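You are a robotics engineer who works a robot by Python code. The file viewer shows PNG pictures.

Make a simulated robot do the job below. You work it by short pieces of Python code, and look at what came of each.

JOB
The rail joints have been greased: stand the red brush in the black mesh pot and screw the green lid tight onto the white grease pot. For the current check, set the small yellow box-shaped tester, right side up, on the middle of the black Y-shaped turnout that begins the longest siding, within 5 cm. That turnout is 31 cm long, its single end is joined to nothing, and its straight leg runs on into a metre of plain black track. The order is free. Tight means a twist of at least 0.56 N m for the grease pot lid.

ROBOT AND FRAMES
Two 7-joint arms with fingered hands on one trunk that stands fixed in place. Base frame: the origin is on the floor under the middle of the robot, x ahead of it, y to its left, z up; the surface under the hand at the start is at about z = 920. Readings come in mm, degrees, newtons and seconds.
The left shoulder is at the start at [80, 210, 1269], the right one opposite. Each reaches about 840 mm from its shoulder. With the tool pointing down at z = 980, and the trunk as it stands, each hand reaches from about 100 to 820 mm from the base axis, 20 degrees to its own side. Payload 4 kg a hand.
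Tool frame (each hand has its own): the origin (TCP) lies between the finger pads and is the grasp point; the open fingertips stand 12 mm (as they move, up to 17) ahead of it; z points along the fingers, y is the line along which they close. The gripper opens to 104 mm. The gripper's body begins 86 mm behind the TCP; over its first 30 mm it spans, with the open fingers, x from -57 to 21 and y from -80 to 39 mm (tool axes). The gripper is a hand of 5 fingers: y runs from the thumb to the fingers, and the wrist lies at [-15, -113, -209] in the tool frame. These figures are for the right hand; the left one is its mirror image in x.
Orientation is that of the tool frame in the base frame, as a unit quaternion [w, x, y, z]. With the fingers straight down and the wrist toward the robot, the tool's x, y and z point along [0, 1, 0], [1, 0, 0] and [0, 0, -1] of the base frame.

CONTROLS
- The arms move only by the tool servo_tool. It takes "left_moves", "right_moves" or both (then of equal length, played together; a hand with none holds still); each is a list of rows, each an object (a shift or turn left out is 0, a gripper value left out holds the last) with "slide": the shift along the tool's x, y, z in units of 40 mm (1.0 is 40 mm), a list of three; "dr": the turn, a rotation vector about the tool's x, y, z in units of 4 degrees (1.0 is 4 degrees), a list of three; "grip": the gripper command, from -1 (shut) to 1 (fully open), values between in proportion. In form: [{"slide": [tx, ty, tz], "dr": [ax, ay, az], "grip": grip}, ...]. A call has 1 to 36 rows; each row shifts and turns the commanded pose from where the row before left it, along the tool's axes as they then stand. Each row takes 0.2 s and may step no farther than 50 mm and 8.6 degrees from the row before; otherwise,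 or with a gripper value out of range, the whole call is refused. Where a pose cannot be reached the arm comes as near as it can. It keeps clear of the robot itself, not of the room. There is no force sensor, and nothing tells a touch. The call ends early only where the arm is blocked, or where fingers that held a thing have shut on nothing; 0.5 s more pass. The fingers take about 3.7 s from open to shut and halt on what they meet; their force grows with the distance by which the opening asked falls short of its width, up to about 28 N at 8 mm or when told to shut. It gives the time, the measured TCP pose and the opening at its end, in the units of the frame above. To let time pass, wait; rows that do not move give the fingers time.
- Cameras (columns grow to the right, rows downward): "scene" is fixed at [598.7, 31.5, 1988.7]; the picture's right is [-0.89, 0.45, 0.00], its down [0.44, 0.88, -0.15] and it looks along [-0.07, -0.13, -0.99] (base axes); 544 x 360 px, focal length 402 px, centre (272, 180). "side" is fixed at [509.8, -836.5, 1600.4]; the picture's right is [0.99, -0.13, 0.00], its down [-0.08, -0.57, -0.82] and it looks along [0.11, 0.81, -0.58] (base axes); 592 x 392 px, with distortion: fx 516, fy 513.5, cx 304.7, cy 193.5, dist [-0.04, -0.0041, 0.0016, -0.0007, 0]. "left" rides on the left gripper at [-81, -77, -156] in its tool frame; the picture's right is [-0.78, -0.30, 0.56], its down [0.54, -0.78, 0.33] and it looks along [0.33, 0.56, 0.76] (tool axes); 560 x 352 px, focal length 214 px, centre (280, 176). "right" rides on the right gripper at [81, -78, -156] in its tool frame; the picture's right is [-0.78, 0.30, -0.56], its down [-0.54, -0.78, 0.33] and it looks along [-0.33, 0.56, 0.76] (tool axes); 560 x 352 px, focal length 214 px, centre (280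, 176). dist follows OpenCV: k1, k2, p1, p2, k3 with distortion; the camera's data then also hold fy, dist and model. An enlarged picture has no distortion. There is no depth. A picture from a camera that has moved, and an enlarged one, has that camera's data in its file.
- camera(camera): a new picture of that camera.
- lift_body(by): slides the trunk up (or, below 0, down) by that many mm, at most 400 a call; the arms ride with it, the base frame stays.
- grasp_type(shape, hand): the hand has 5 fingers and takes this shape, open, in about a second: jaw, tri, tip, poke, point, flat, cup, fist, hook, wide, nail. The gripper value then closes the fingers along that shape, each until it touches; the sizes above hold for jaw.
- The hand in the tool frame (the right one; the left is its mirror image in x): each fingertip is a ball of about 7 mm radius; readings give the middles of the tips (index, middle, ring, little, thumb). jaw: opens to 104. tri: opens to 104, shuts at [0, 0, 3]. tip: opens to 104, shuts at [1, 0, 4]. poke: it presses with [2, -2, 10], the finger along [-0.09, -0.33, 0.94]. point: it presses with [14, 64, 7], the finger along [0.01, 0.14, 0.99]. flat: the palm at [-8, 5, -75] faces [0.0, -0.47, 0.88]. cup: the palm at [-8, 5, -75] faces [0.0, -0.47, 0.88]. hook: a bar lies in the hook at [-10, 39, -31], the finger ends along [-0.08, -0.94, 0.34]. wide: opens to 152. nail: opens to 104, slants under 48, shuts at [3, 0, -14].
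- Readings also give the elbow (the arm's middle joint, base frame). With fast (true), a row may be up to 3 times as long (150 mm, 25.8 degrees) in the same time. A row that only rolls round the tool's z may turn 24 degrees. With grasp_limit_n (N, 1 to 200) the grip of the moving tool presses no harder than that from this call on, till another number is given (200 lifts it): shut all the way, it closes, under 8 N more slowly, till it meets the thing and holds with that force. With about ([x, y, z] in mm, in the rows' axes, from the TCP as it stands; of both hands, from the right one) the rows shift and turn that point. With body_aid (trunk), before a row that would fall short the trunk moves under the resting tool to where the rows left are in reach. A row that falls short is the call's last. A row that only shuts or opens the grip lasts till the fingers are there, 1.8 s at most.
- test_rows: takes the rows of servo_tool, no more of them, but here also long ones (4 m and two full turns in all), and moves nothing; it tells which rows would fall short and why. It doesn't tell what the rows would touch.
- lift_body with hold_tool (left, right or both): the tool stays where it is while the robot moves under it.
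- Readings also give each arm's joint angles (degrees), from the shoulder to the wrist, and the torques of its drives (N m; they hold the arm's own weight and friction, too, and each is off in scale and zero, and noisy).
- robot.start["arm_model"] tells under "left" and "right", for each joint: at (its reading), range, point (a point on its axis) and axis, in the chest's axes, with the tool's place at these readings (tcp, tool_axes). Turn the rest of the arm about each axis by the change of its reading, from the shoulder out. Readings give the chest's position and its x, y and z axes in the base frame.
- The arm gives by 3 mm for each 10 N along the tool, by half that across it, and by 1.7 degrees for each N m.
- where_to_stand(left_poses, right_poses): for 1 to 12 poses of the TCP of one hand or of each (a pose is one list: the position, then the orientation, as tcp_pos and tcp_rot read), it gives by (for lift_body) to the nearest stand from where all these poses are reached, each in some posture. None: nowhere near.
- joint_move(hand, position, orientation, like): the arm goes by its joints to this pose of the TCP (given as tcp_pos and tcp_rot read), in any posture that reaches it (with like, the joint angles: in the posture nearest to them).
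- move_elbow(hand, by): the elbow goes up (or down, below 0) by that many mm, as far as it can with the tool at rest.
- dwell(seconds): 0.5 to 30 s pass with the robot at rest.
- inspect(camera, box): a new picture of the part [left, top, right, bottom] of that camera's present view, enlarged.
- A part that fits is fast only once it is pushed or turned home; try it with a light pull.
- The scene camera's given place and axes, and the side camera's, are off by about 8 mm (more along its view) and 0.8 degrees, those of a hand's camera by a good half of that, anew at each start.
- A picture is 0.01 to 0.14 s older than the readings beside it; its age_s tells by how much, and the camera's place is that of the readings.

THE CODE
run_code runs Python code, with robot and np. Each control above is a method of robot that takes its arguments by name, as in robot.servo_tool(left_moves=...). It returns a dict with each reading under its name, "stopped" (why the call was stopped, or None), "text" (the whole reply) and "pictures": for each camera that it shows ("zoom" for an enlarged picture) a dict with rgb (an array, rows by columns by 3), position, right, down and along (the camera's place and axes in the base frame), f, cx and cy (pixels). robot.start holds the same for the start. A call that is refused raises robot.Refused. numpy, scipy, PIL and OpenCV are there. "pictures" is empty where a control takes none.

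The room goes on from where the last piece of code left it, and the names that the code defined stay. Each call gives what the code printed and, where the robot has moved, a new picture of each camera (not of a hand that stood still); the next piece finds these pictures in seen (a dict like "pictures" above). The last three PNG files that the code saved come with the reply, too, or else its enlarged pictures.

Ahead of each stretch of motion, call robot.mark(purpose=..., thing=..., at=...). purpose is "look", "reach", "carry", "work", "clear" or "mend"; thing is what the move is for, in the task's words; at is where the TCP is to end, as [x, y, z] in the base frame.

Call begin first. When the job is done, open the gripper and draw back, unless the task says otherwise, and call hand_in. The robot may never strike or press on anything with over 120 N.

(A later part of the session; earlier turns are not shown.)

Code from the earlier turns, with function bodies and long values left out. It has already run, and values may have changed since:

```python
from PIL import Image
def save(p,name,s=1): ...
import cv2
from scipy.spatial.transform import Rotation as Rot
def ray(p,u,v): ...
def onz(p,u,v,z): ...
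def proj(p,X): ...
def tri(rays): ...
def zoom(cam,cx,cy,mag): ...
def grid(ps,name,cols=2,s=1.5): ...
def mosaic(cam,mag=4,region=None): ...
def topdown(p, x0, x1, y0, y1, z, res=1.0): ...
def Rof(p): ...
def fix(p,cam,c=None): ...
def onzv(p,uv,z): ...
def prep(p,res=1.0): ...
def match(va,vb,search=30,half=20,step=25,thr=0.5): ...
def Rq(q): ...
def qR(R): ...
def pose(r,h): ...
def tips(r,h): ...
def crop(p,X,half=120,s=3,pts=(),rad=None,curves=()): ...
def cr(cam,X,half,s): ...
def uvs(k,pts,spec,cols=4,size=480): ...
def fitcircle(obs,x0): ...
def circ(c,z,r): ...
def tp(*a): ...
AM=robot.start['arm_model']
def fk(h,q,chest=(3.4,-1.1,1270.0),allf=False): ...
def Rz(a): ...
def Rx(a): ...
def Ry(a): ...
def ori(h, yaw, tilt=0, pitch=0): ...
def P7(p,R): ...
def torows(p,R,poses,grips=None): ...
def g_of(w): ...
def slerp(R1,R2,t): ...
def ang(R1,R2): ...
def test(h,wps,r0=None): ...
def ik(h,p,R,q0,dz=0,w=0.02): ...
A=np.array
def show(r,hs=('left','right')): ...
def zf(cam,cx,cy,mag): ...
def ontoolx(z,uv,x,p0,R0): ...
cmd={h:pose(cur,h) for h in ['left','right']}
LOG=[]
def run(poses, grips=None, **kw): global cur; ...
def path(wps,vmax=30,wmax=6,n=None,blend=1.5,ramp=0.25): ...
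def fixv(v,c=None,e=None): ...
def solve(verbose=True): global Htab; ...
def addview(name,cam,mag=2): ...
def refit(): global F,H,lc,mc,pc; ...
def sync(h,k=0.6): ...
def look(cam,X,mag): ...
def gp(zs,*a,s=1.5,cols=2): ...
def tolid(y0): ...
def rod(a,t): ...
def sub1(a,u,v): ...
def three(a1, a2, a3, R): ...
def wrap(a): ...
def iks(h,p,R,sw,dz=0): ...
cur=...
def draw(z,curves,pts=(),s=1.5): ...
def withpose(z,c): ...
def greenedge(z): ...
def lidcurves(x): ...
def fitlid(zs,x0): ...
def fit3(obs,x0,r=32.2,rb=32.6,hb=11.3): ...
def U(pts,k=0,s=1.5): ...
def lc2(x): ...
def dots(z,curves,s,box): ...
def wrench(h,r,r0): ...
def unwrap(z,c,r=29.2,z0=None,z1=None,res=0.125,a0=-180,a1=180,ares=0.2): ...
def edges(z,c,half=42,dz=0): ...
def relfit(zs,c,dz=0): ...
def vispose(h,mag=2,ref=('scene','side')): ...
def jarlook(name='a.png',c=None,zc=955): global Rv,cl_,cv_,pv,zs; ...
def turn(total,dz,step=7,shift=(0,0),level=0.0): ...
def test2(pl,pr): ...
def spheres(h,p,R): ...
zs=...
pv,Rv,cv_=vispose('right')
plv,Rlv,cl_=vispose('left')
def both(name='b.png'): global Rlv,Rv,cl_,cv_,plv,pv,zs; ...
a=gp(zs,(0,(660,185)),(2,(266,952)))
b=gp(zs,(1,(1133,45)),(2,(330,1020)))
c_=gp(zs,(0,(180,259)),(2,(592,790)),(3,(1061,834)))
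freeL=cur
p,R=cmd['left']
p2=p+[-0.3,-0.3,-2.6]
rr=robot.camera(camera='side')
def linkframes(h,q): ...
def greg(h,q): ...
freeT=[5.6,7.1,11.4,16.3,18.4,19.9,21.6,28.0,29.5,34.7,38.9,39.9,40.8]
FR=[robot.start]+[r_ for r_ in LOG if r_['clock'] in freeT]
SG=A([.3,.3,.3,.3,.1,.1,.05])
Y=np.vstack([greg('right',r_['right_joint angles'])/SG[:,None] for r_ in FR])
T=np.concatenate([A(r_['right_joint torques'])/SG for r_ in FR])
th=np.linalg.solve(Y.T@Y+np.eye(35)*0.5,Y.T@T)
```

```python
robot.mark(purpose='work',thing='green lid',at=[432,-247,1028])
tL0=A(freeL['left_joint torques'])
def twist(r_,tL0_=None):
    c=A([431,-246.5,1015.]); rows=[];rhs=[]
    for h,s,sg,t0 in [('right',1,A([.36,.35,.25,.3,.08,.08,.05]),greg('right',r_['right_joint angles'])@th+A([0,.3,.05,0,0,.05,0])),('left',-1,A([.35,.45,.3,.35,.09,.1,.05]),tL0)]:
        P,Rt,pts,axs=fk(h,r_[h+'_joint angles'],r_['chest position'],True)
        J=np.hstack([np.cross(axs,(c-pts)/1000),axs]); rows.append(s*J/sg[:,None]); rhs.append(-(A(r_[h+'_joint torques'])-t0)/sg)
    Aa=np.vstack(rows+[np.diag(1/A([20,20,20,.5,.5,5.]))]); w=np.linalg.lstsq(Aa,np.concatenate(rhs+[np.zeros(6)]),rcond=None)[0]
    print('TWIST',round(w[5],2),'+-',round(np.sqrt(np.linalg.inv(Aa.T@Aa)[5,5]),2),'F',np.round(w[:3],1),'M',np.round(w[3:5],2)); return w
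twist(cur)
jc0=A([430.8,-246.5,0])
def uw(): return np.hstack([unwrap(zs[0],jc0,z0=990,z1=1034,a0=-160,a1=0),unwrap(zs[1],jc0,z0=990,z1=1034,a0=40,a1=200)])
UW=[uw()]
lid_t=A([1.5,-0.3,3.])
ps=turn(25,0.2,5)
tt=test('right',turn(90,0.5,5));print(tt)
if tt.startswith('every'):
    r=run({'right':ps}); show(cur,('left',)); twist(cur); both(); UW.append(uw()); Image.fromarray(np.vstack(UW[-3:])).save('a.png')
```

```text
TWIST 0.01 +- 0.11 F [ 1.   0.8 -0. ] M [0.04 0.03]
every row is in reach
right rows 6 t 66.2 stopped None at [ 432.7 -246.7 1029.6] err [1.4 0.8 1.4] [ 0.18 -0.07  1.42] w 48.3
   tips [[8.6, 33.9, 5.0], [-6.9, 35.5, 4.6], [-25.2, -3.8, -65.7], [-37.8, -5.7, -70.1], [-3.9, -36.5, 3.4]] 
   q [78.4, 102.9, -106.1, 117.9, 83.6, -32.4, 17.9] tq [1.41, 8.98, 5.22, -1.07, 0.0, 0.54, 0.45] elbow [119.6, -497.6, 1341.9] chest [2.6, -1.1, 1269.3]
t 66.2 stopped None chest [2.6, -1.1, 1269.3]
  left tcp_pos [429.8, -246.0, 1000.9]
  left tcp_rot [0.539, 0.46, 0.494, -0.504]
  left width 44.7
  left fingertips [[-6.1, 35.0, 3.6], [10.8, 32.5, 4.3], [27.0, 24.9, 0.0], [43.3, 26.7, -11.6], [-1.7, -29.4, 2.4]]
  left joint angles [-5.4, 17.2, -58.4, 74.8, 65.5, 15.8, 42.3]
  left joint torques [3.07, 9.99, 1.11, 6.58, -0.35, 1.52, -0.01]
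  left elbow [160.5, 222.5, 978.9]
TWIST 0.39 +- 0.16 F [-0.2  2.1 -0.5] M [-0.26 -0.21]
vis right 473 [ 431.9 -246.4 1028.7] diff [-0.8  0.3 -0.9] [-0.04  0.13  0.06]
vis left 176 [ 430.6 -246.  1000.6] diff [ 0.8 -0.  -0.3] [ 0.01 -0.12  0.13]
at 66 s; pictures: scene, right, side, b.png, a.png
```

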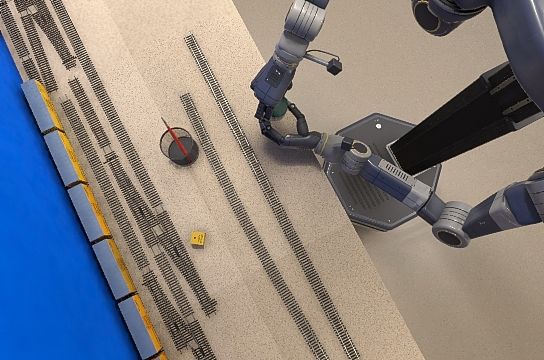

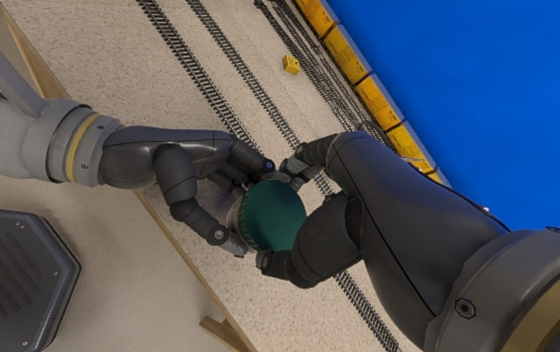

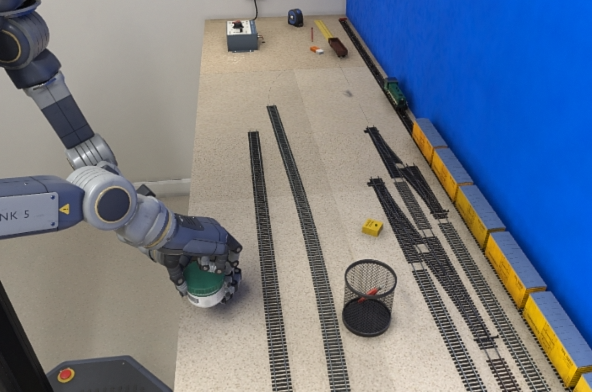

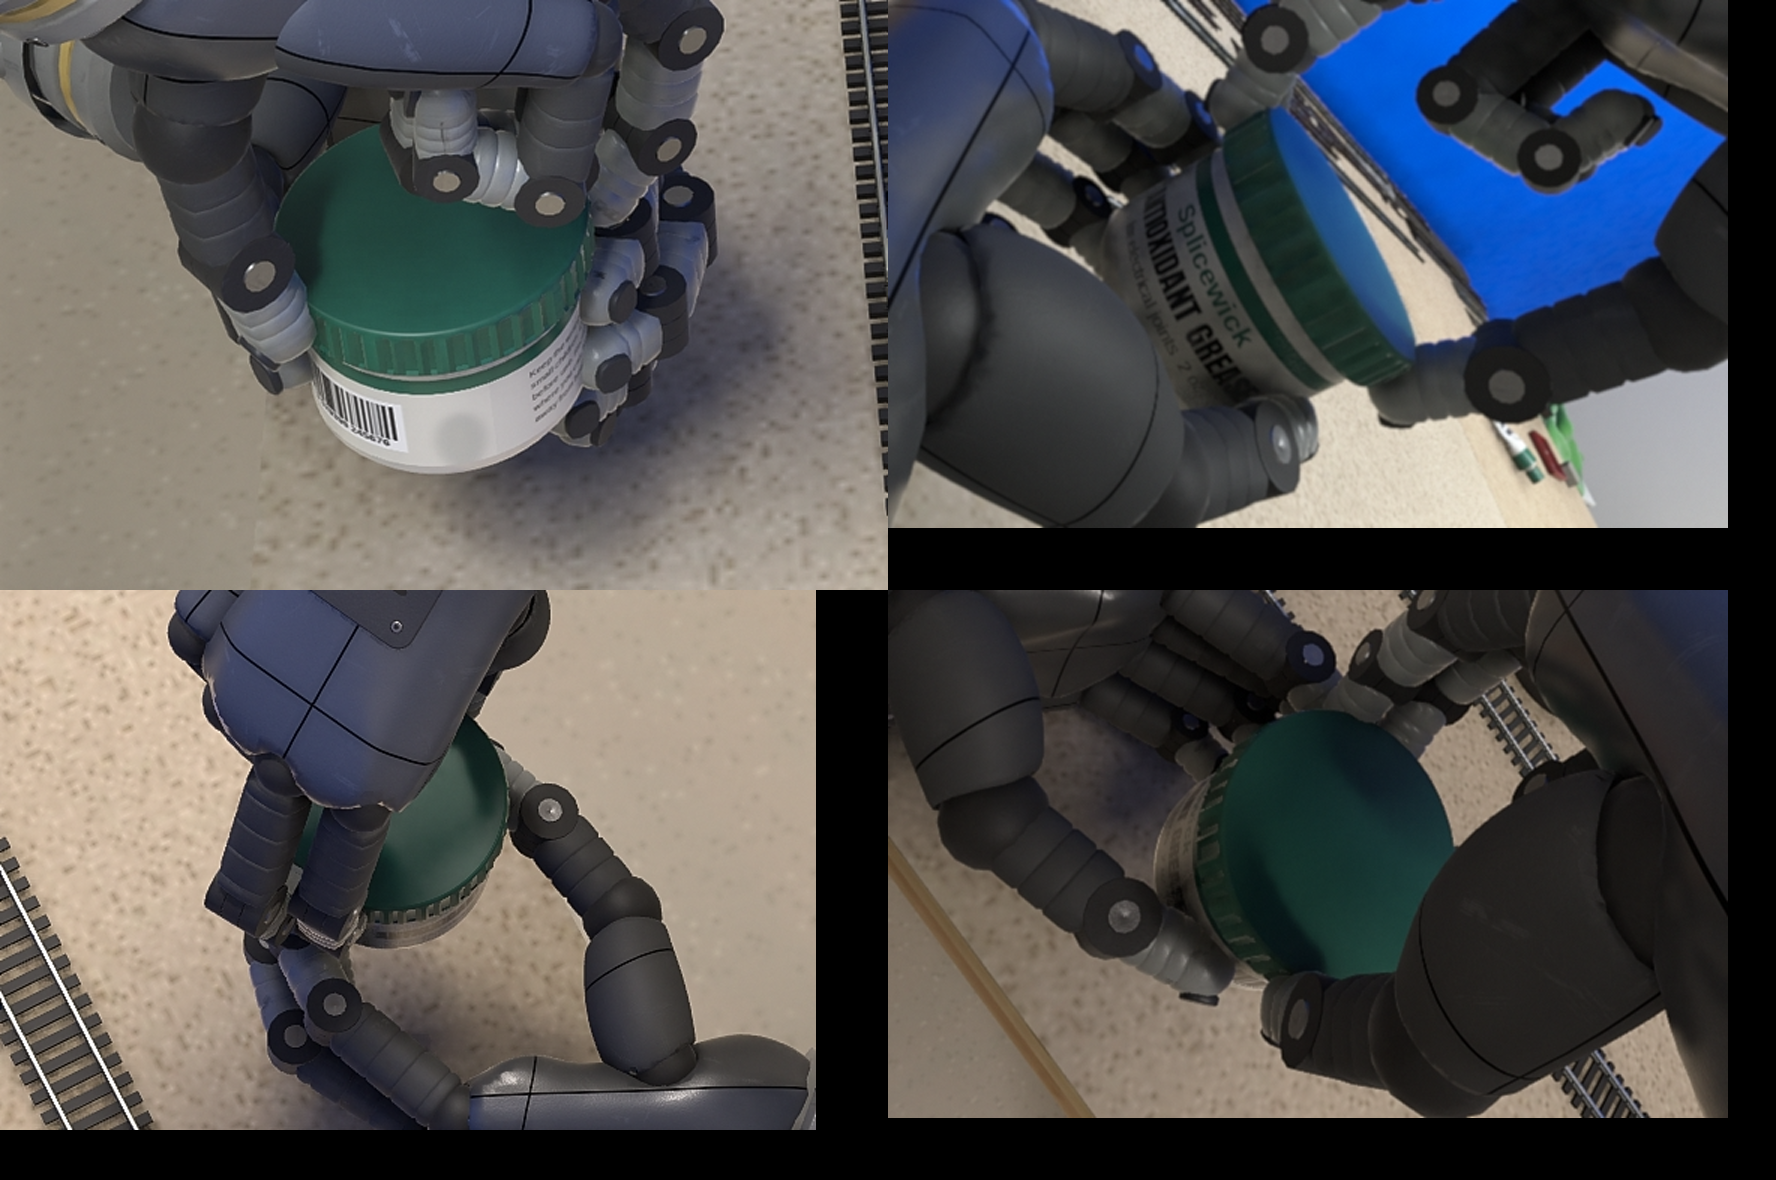

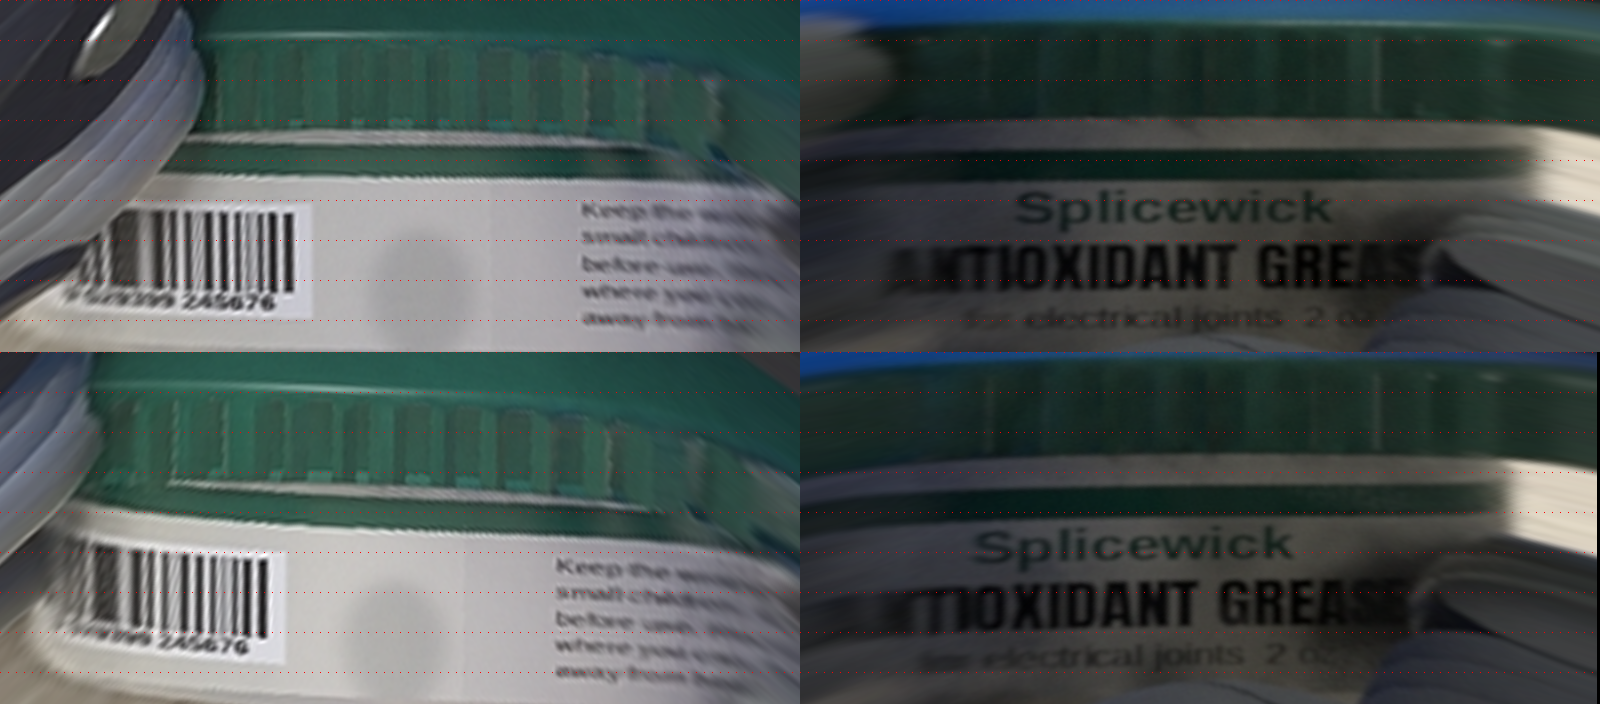

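```python
def lyaw(r_): 
    print('left turned',np.round(np.degrees(Rot.from_matrix(pose(r_,'left')[1]@pose(freeL,'left')[1].T).as_rotvec()),2))
lyaw(cur)
ps=turn(14,0.1,4)
r=run({'right':ps}); show(cur,('left',)); twist(cur); lyaw(cur); both(); UW.append(uw()); Image.fromarray(np.vstack(UW[-3:])).save('a.png')
```

```text
left turned [-0.01  0.19 -0.93]
right rows 5 t 67.7 stopped None at [ 430.3 -246.6 1029.8] err [-0.7  1.   1.7] [ 0.13 -0.1   0.28] w 47.9
   tips [[6.2, 36.4, 3.3], [-10.7, 31.2, 3.5], [-25.2, -3.8, -65.7], [-37.8, -5.7, -70.1], [16.4, -35.3, 3.8]] 
   q [76.9, 100.8, -104.4, 122.9, 62.4, -42.2, 50.0] tq [1.9, 9.58, 3.75, -1.18, -0.85, -1.09, -0.04] elbow [126.5, -500.6, 1328.8] chest [2.8, -1.0, 1269.3]
t 67.7 stopped None chest [2.8, -1.0, 1269.3]
  left tcp_pos [430.4, -247.4, 1000.7]
  left tcp_rot [0.539, 0.46, 0.495, -0.503]
  left width 38.7
  left fingertips [[-6.0, 29.1, 4.1], [11.2, 25.8, 2.8], [27.0, 24.9, 0.0], [43.0, 26.1, -12.5], [2.1, -25.7, 2.0]]
  left joint angles [-6.0, 17.2, -58.0, 74.6, 66.1, 16.0, 41.7]
  left joint torques [4.41, 10.63, 2.77, 7.08, -0.17, 2.28, 0.1]
  left elbow [161.9, 222.1, 979.5]
TWIST 0.41 +- 0.14 F [1.4 4.7 2.5] M [0.24 0.12]
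left turned [ 0.11  0.2  -0.81]
vis right 384 [ 431.7 -246.1 1029.5] diff [ 1.4  0.5 -0.3] [-0.    0.09  0.09]
vis left 192 [ 430.5 -246.9  999.6] diff [ 0.1  0.5 -1.1] [ 0.08 -0.1   0.09]
at 68 s; pictures: scene, right, left, side, b.png, a.png
```

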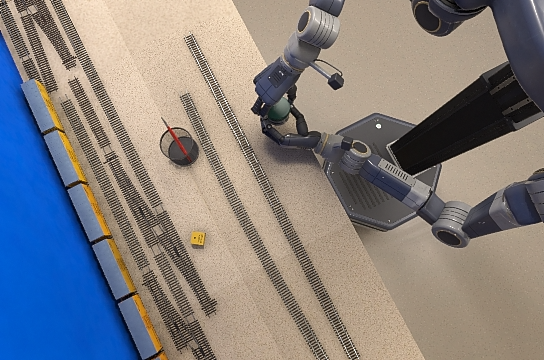

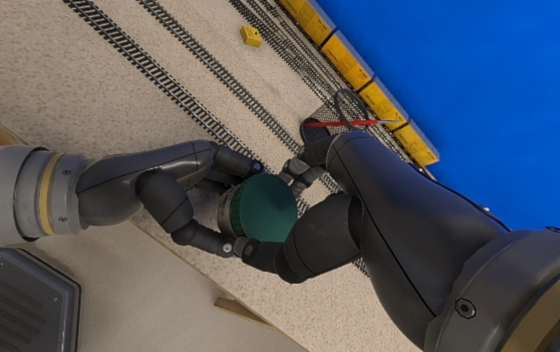

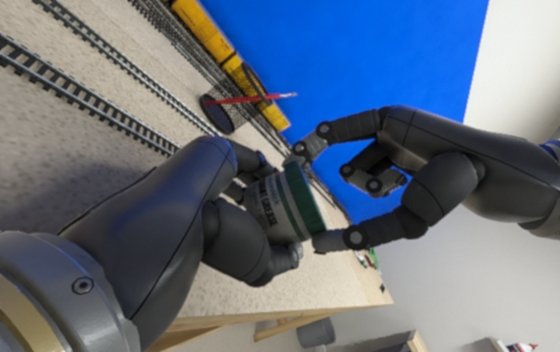

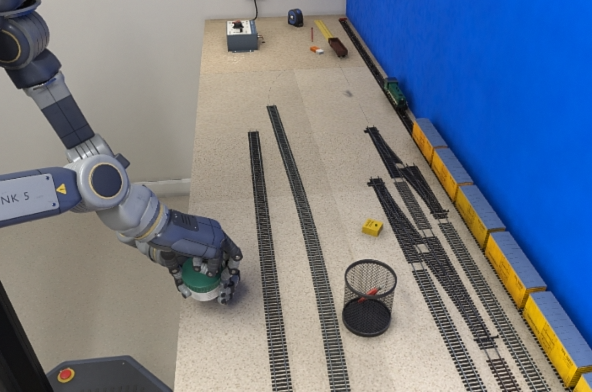

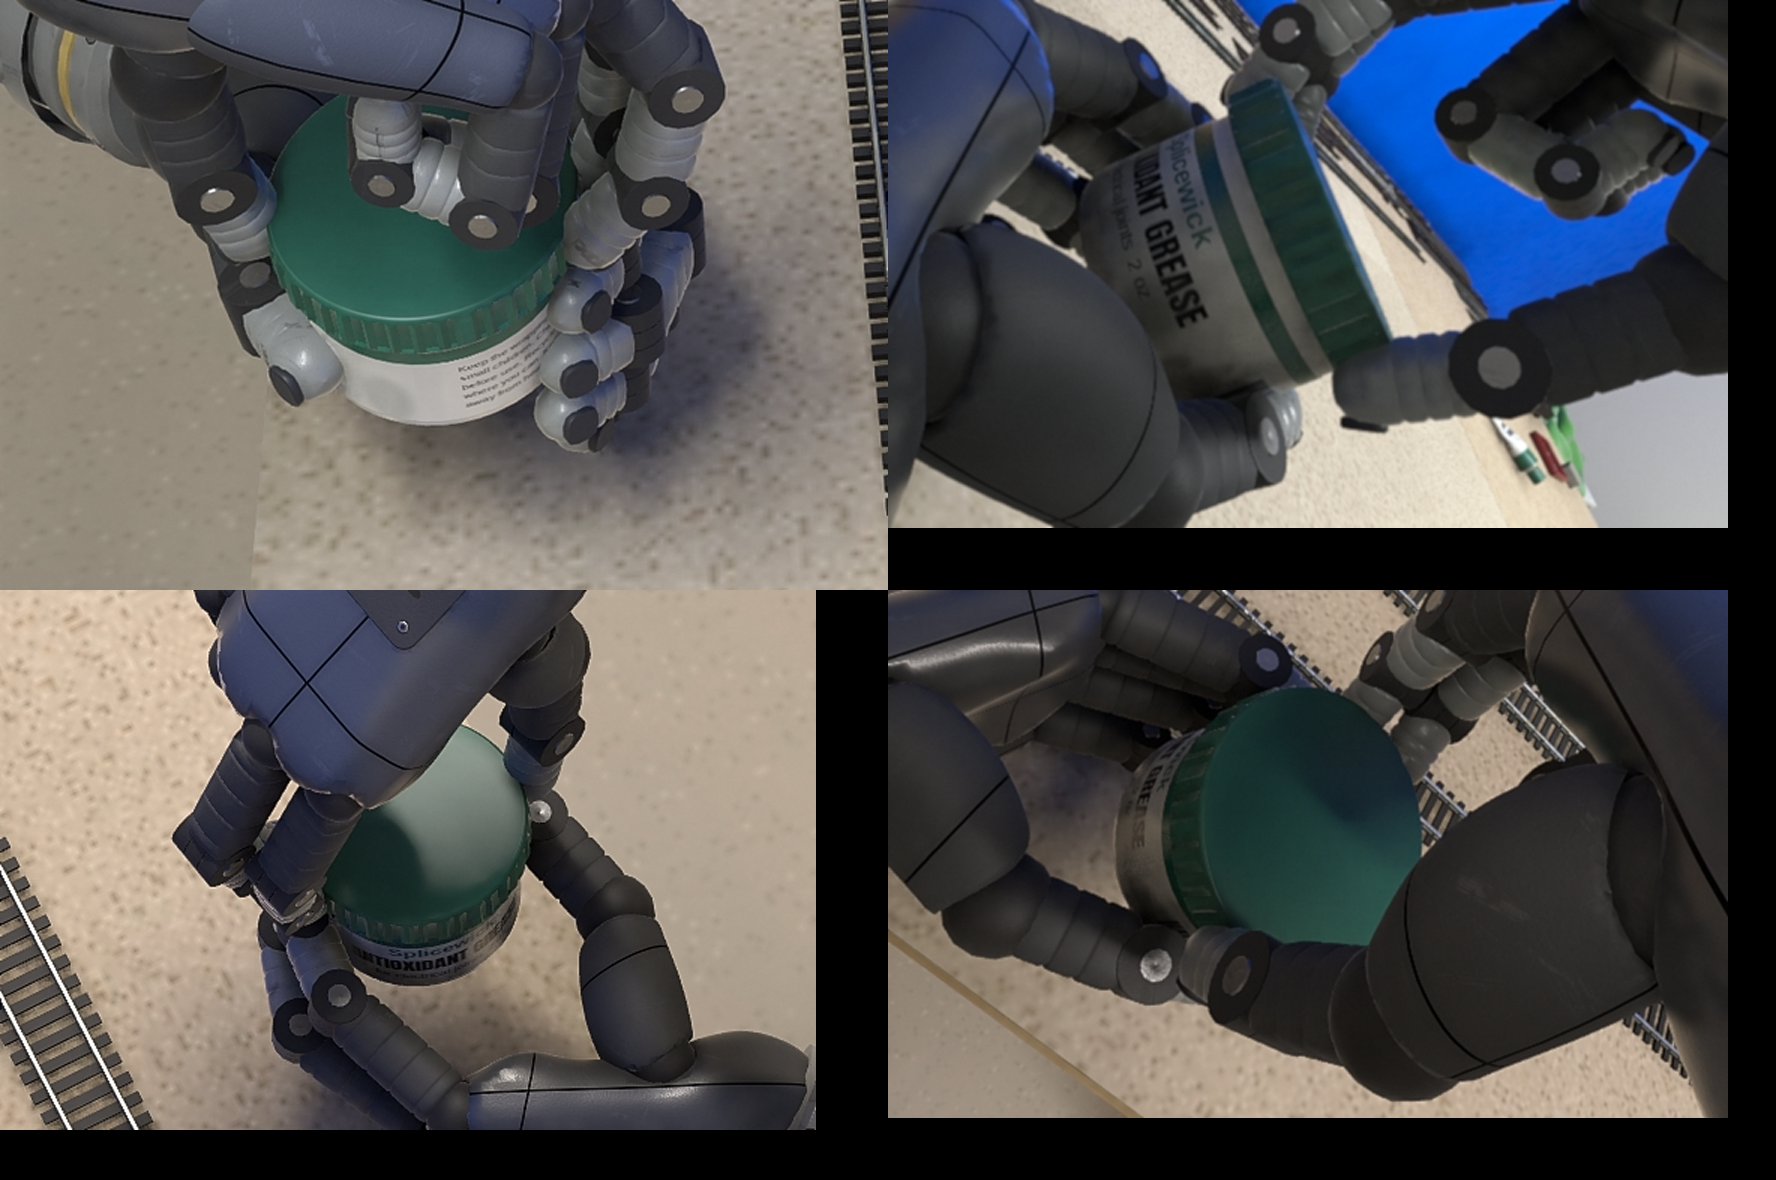

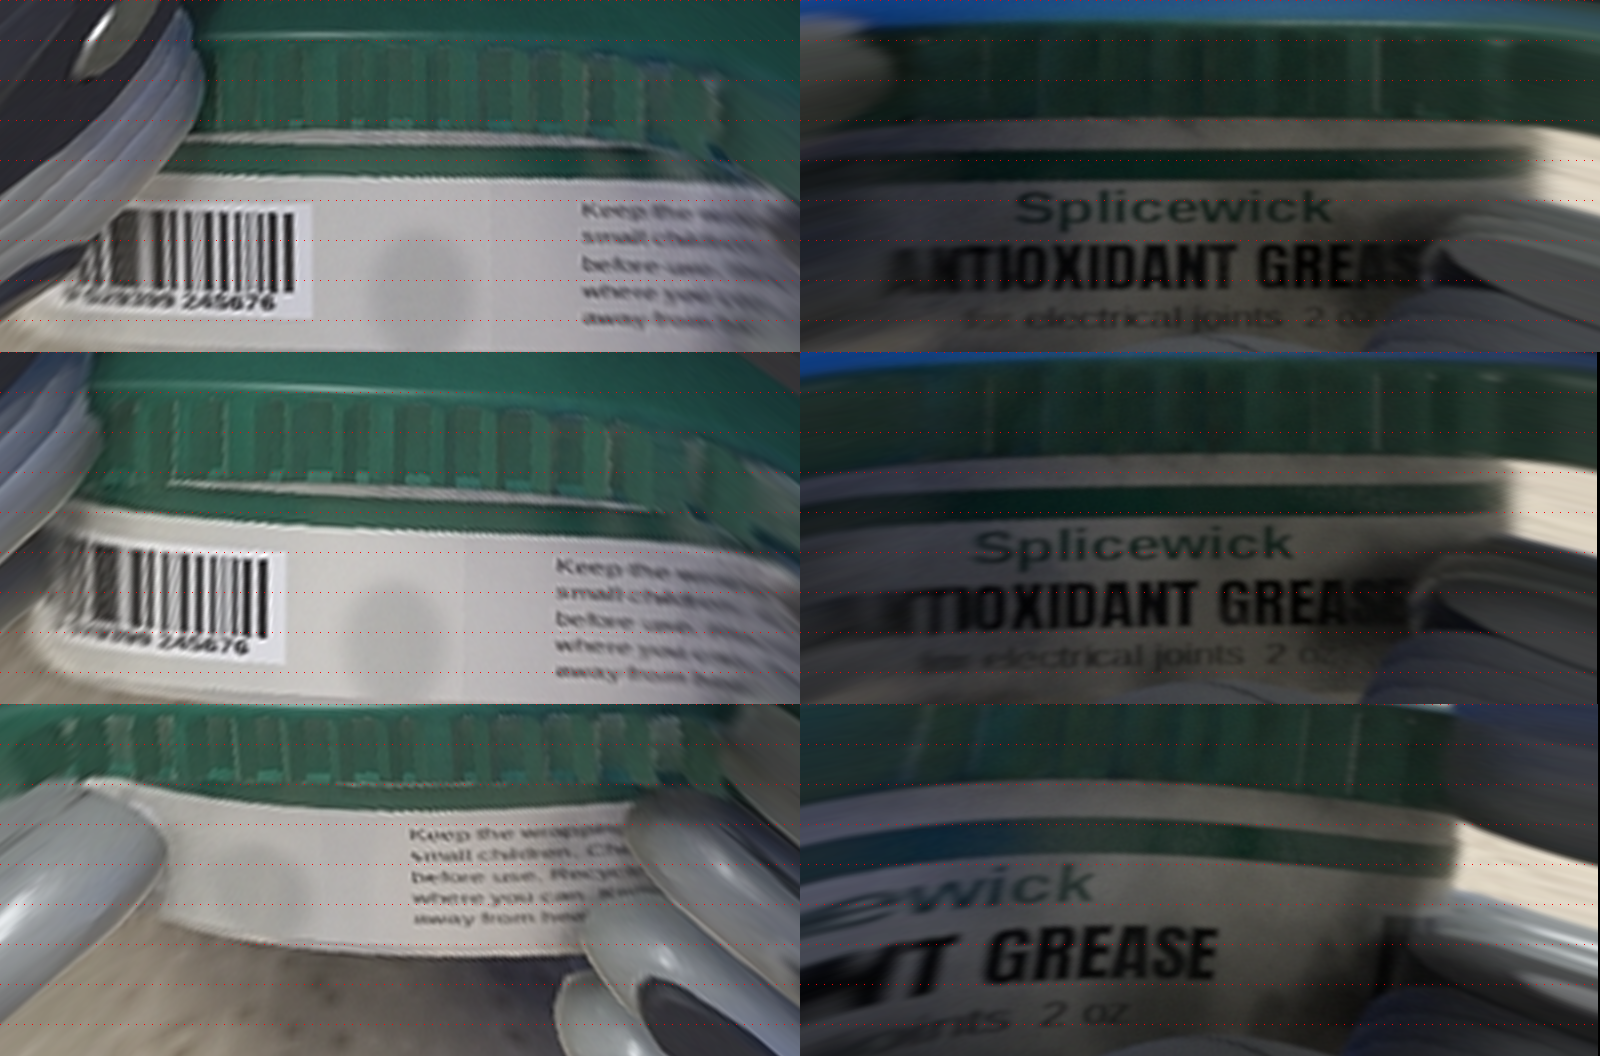

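```python
obs=[(zs[0],U([(300,128),(272,180),(410,320),(330,300),(500,295)]),'t'),(zs[0],U([(415,351)]),'b'),
     (zs[1],U([(1337,190),(1370,275)],1),'t'),(zs[1],U([(1262,235),(1298,315)],1),'b'),
     (zs[2],U([(528,820),(490,737),(430,922),(500,888),(360,903)],2),'t'),
     (zs[3],U([(1312,688),(1202,810),(1422,840),(1390,737)],3),'t'),(zs[3],U([(1162,810)],3),'b')]
x=fit3(obs,np.r_[pv,0,0],rb=32.2)
def jarcurves(x):
    Rj=Rot.from_rotvec(np.radians([x[3],x[4],0])).as_matrix()
    return [x[:3]+circ([0,0],z,r)@Rj.T for z,r in [(0,32.2),(-11.3,32.2),(-44.5,29.2)]]
grid([draw(z,jarcurves(x)) for z in zs],'b.png',2,1)
def unwrap2(z,x,a0,a1,res=0.125,ares=0.1):
    Rj=Rot.from_rotvec(np.radians([x[3],x[4],0])).as_matrix()
    a=np.radians(np.arange(a0,a1,ares)); zz=np.arange(2,-34,-res); AA,ZZ=np.meshgrid(a,zz); rr=np.where(ZZ>-12,32.4,29.2)
    P=np.stack([rr*np.cos(AA),rr*np.sin(AA),ZZ],-1)@Rj.T+x[:3]; uv=proj(z,P).astype(np.float32)
    im=cv2.remap(np.asarray(z['rgb']).astype(np.uint8),uv[...,0],uv[...,1],cv2.INTER_CUBIC)
    top=im[:112].astype(np.float32); im[:112]=np.clip((top-np.percentile(top,3))*2.2+10,0,255)
    return im
Image.fromarray(np.vstack([cv2.resize(np.vstack([np.clip(u[20:150,:800].astype(float)*2-40,0,255).astype(np.uint8),u[190:280,:800]]),None,fx=2,fy=1.3) for u in UW[:2]]+[unwrap2(zs[0],x,-195,-35)])).save('a.png')
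print('in left tool',Rlv.T@(jarcurves(x)[2].mean(0)*0.7+x[:3]*0.3-plv),'in right tool',Rv.T@(x[:3]-pv))
```

```text
[ 429.52 -238.77 1033.82    9.78   -3.2 ] [-0.1 -0.9 -0.  -1.8  1.1 -0.2  0.4 -0.4  1.2 -1.4 -0.5  0.3  0.3  0.2 -2.4 -0.2 -1.9 -1.4 -1.   1.3]
in left tool [ -4.73906511   1.93686356 -12.97222033] in right tool [ 7.70250575 -0.60976029 -4.14595231]
at 68 s; pictures: b.png, a.png
```

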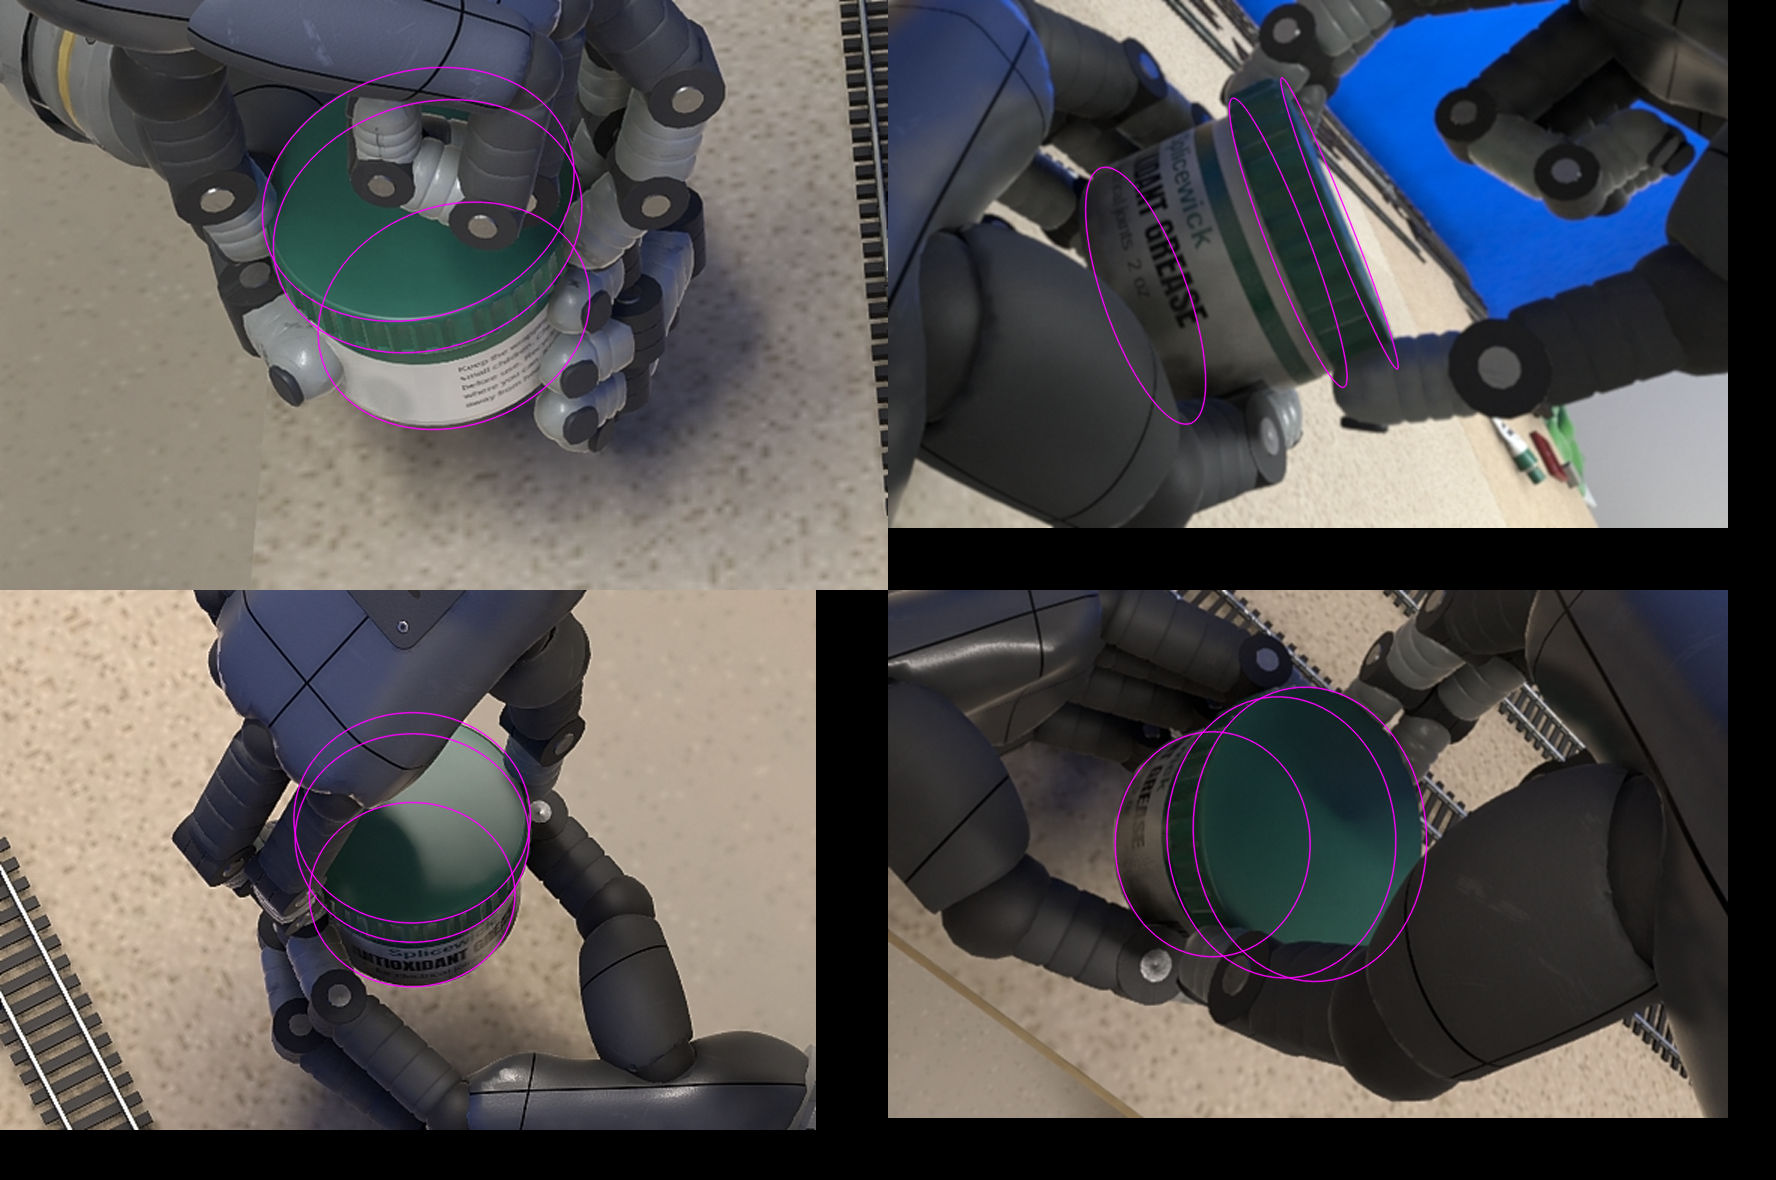

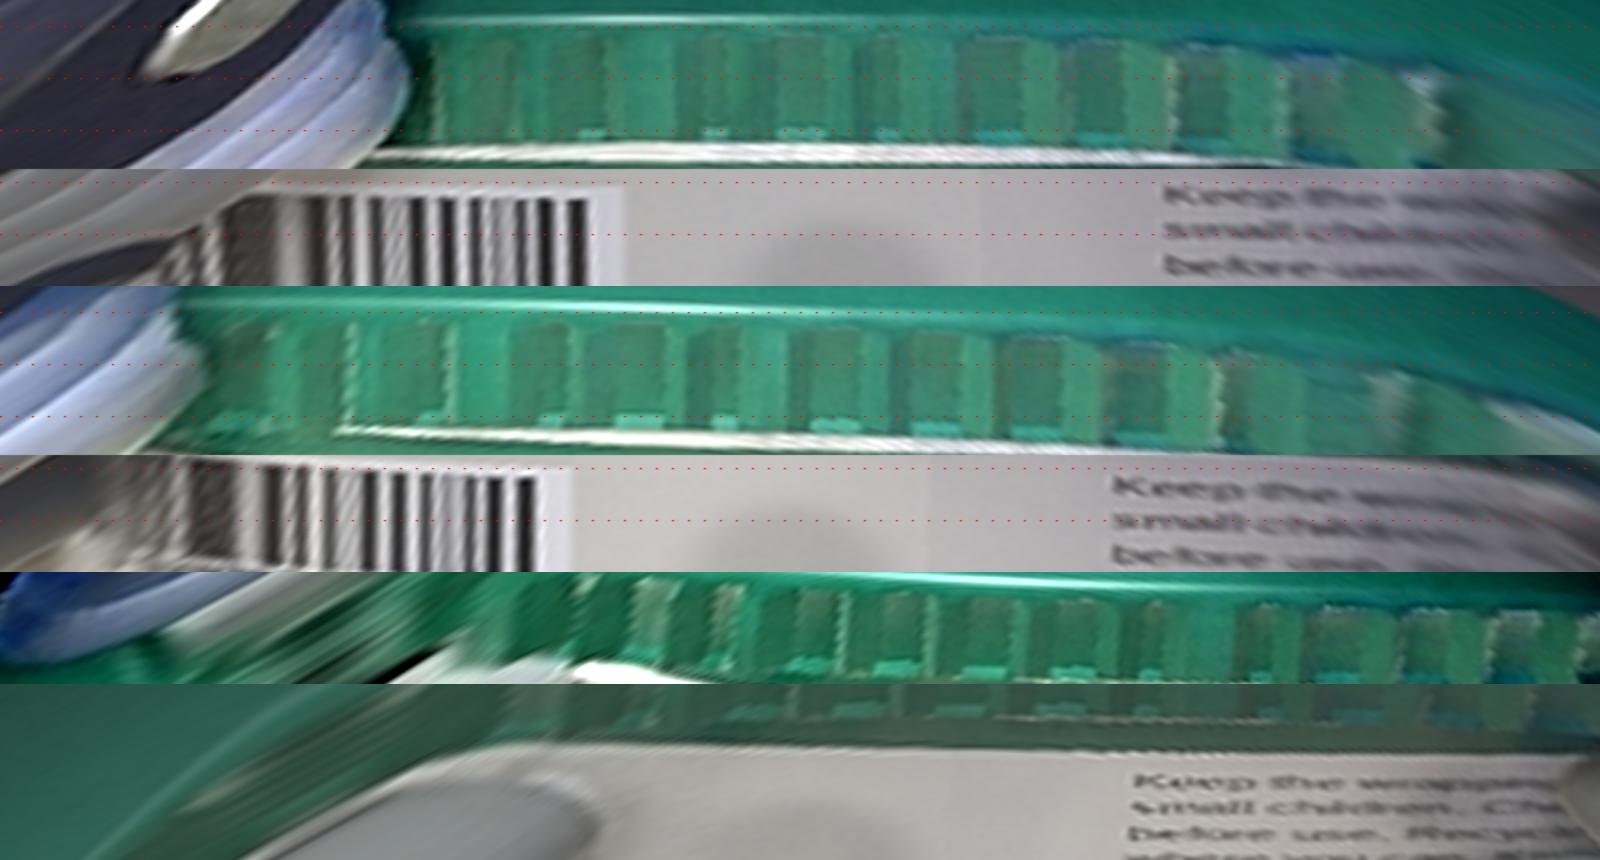

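```python
def twist(r_,c=(431,-246.5,1015.),pm=0.12):
    c=A(c); rows=[];rhs=[]
    for h,s,sg,t0 in [('right',1,A([.36,.35,.25,.3,.08,.08,.05]),greg('right',r_['right_joint angles'])@th+A([0,.3,.05,0,0,.05,0])),('left',-1,A([.35,.45,.3,.35,.09,.12,.05]),tL0)]:
        P,Rt,pts,axs=fk(h,r_[h+'_joint angles'],r_['chest position'],True)
        J=np.hstack([np.cross(axs,(c-pts)/1000),axs]); rows.append(s*J/sg[:,None]); rhs.append(-(A(r_[h+'_joint torques'])-t0)/sg)
    Aa=np.vstack(rows+[np.diag(1/A([20,20,20,pm,pm,5.]))]); b=np.concatenate(rhs+[np.zeros(6)]); w=np.linalg.lstsq(Aa,b,rcond=None)[0]
    print('TWIST',round(w[5],2),'+-',round(np.sqrt(np.linalg.inv(Aa.T@Aa)[5,5]),2),'F',np.round(w[:3],1),'M',np.round(w[3:5],2),'chi',round(np.linalg.norm(Aa@w-b),1)); return w
for r_ in LOG[-3:]: twist(r_)
S1,S2=LOG[-2:]
robot.mark(purpose='mend',thing='white grease pot',at=[430,-245,1000])
r=run({'left':[cmd['left']]},{'left':g_of(84)})
show(cur,('right',)); twist(cur); lyaw(cur); both()
```

```text
TWIST -0.02 +- 0.08 F [ 0.9  0.9 -0.1] M [0.02 0.01] chi 2.0
TWIST 0.56 +- 0.09 F [-0.1  1.3  0.1] M [-0.07 -0.05] chi 4.2
TWIST 0.3 +- 0.09 F [1.2 5.3 2. ] M [ 0.1 -0. ] chi 3.8
left rows 1 t 69.4 stopped None at [ 430.7 -244.9  999.7] err [0.9 0.  0. ] [-0.16 -0.13  0.05] w 81.5
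   tips [[-6.0, 48.8, 3.6], [11.1, 48.4, 4.5], [27.4, 48.7, -0.4], [43.7, 48.0, -14.3], [-0.5, -49.4, 3.2]] 
   q [-6.5, 16.6, -57.2, 74.8, 66.7, 16.6, 40.5] tq [1.06, 9.46, 0.63, 6.45, -0.45, 0.84, -0.02] elbow [156.3, 217.8, 979.5] chest [2.7, -1.0, 1269.3]
t 69.4 stopped None chest [2.7, -1.0, 1269.3]
  right tcp_pos [432.2, -247.8, 1028.0]
  right tcp_rot [-0.001, 0.634, 0.773, 0.009]
  right width 48.2
  right fingertips [[7.9, 35.6, 3.6], [-8.8, 34.7, 4.5], [-25.2, -3.8, -65.7], [-37.8, -5.7, -70.1], [-0.7, -35.1, 3.2]]
  right joint angles [76.6, 100.8, -104.5, 122.7, 62.3, -42.7, 50.0]
  right joint torques [0.25, 9.33, 4.7, 0.21, -0.36, 0.72, 0.04]
  right elbow [129.5, -500.8, 1330.6]
TWIST -0.04 +- 0.08 F [-0.1 -0.2  0.1] M [-0.03 -0.04] chi 3.1
left turned [-0.06 -0.05  0.18]
vis right 363 [ 431.9 -247.1 1028.5] diff [-0.3  0.7  0.5] [0.01 0.02 0.11]
vis left 162 [ 431.7 -244.7 1000.3] diff [1.  0.2 0.6] [-0.01 -0.13  0.06]
at 69 s; pictures: scene, left, side, b.png
```

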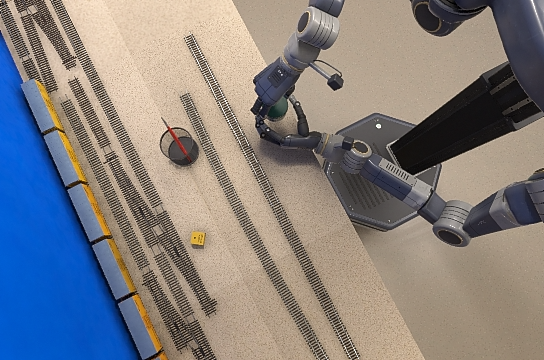

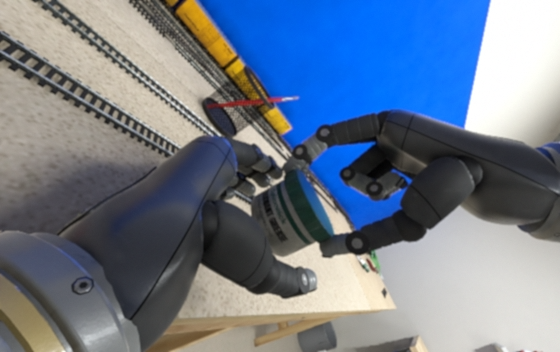

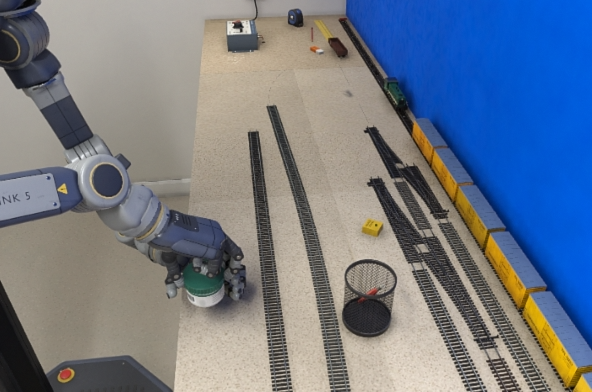

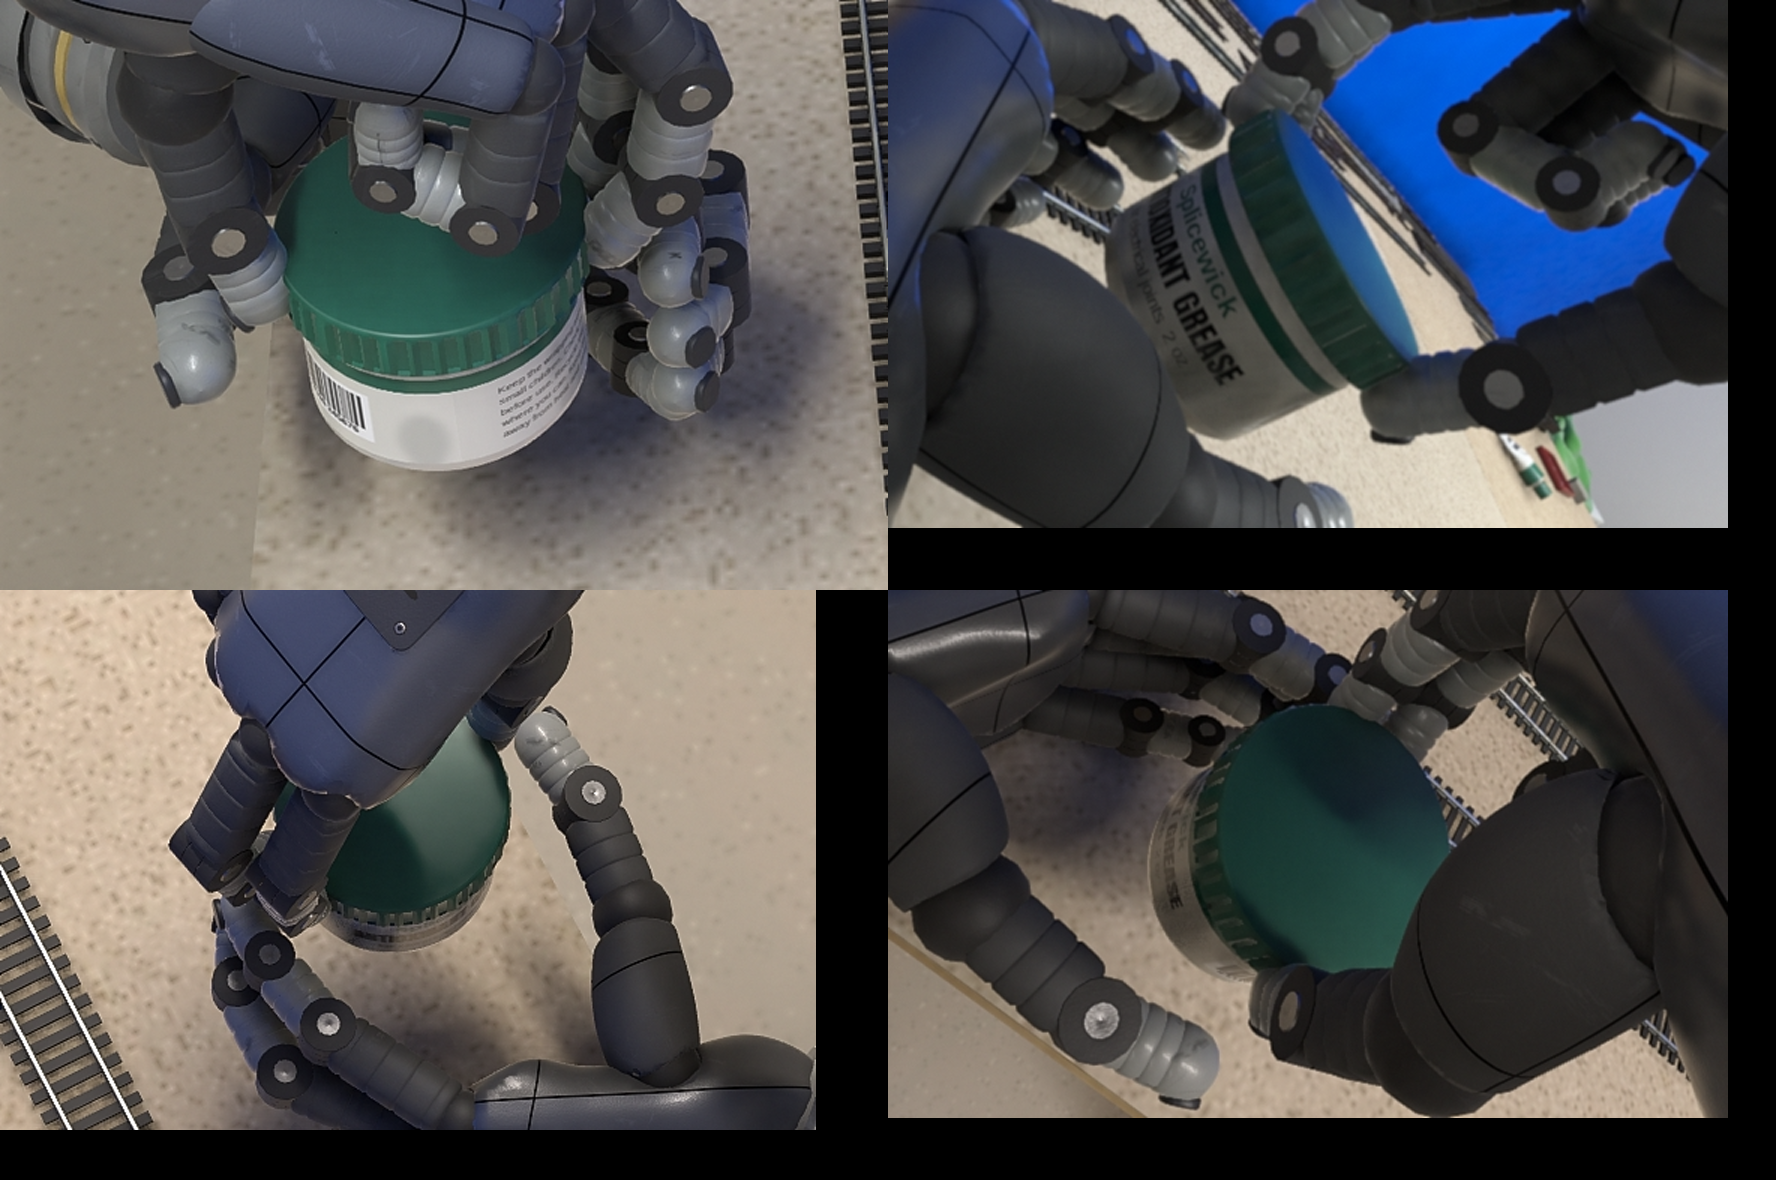

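```python
UW.append(uw())
def ribs(us,name='a.png'):
    Image.fromarray(np.vstack([cv2.resize(np.vstack([np.clip(u[20:150,:800].astype(float)*2-40,0,255).astype(np.uint8),u[190:280,:800]]),None,fx=2,fy=1.3) for u in us])).save(name)
ribs([UW[0],UW[1],UW[-1]])
tL0=(A(freeL['left_joint torques'])+A(cur['left_joint torques']))/2
free2=cur
twist(S1);twist(S2);twist(cur)
```

```text
TWIST 0.57 +- 0.09 F [0.  1.4 0.1] M [-0.07 -0.04] chi 4.0
TWIST 0.3 +- 0.09 F [1.3 5.4 2. ] M [0.09 0.01] chi 3.6
TWIST -0.03 +- 0.08 F [ 0.  -0.2  0.1] M [-0.03 -0.04] chi 2.7
at 69 s; pictures: a.png
```

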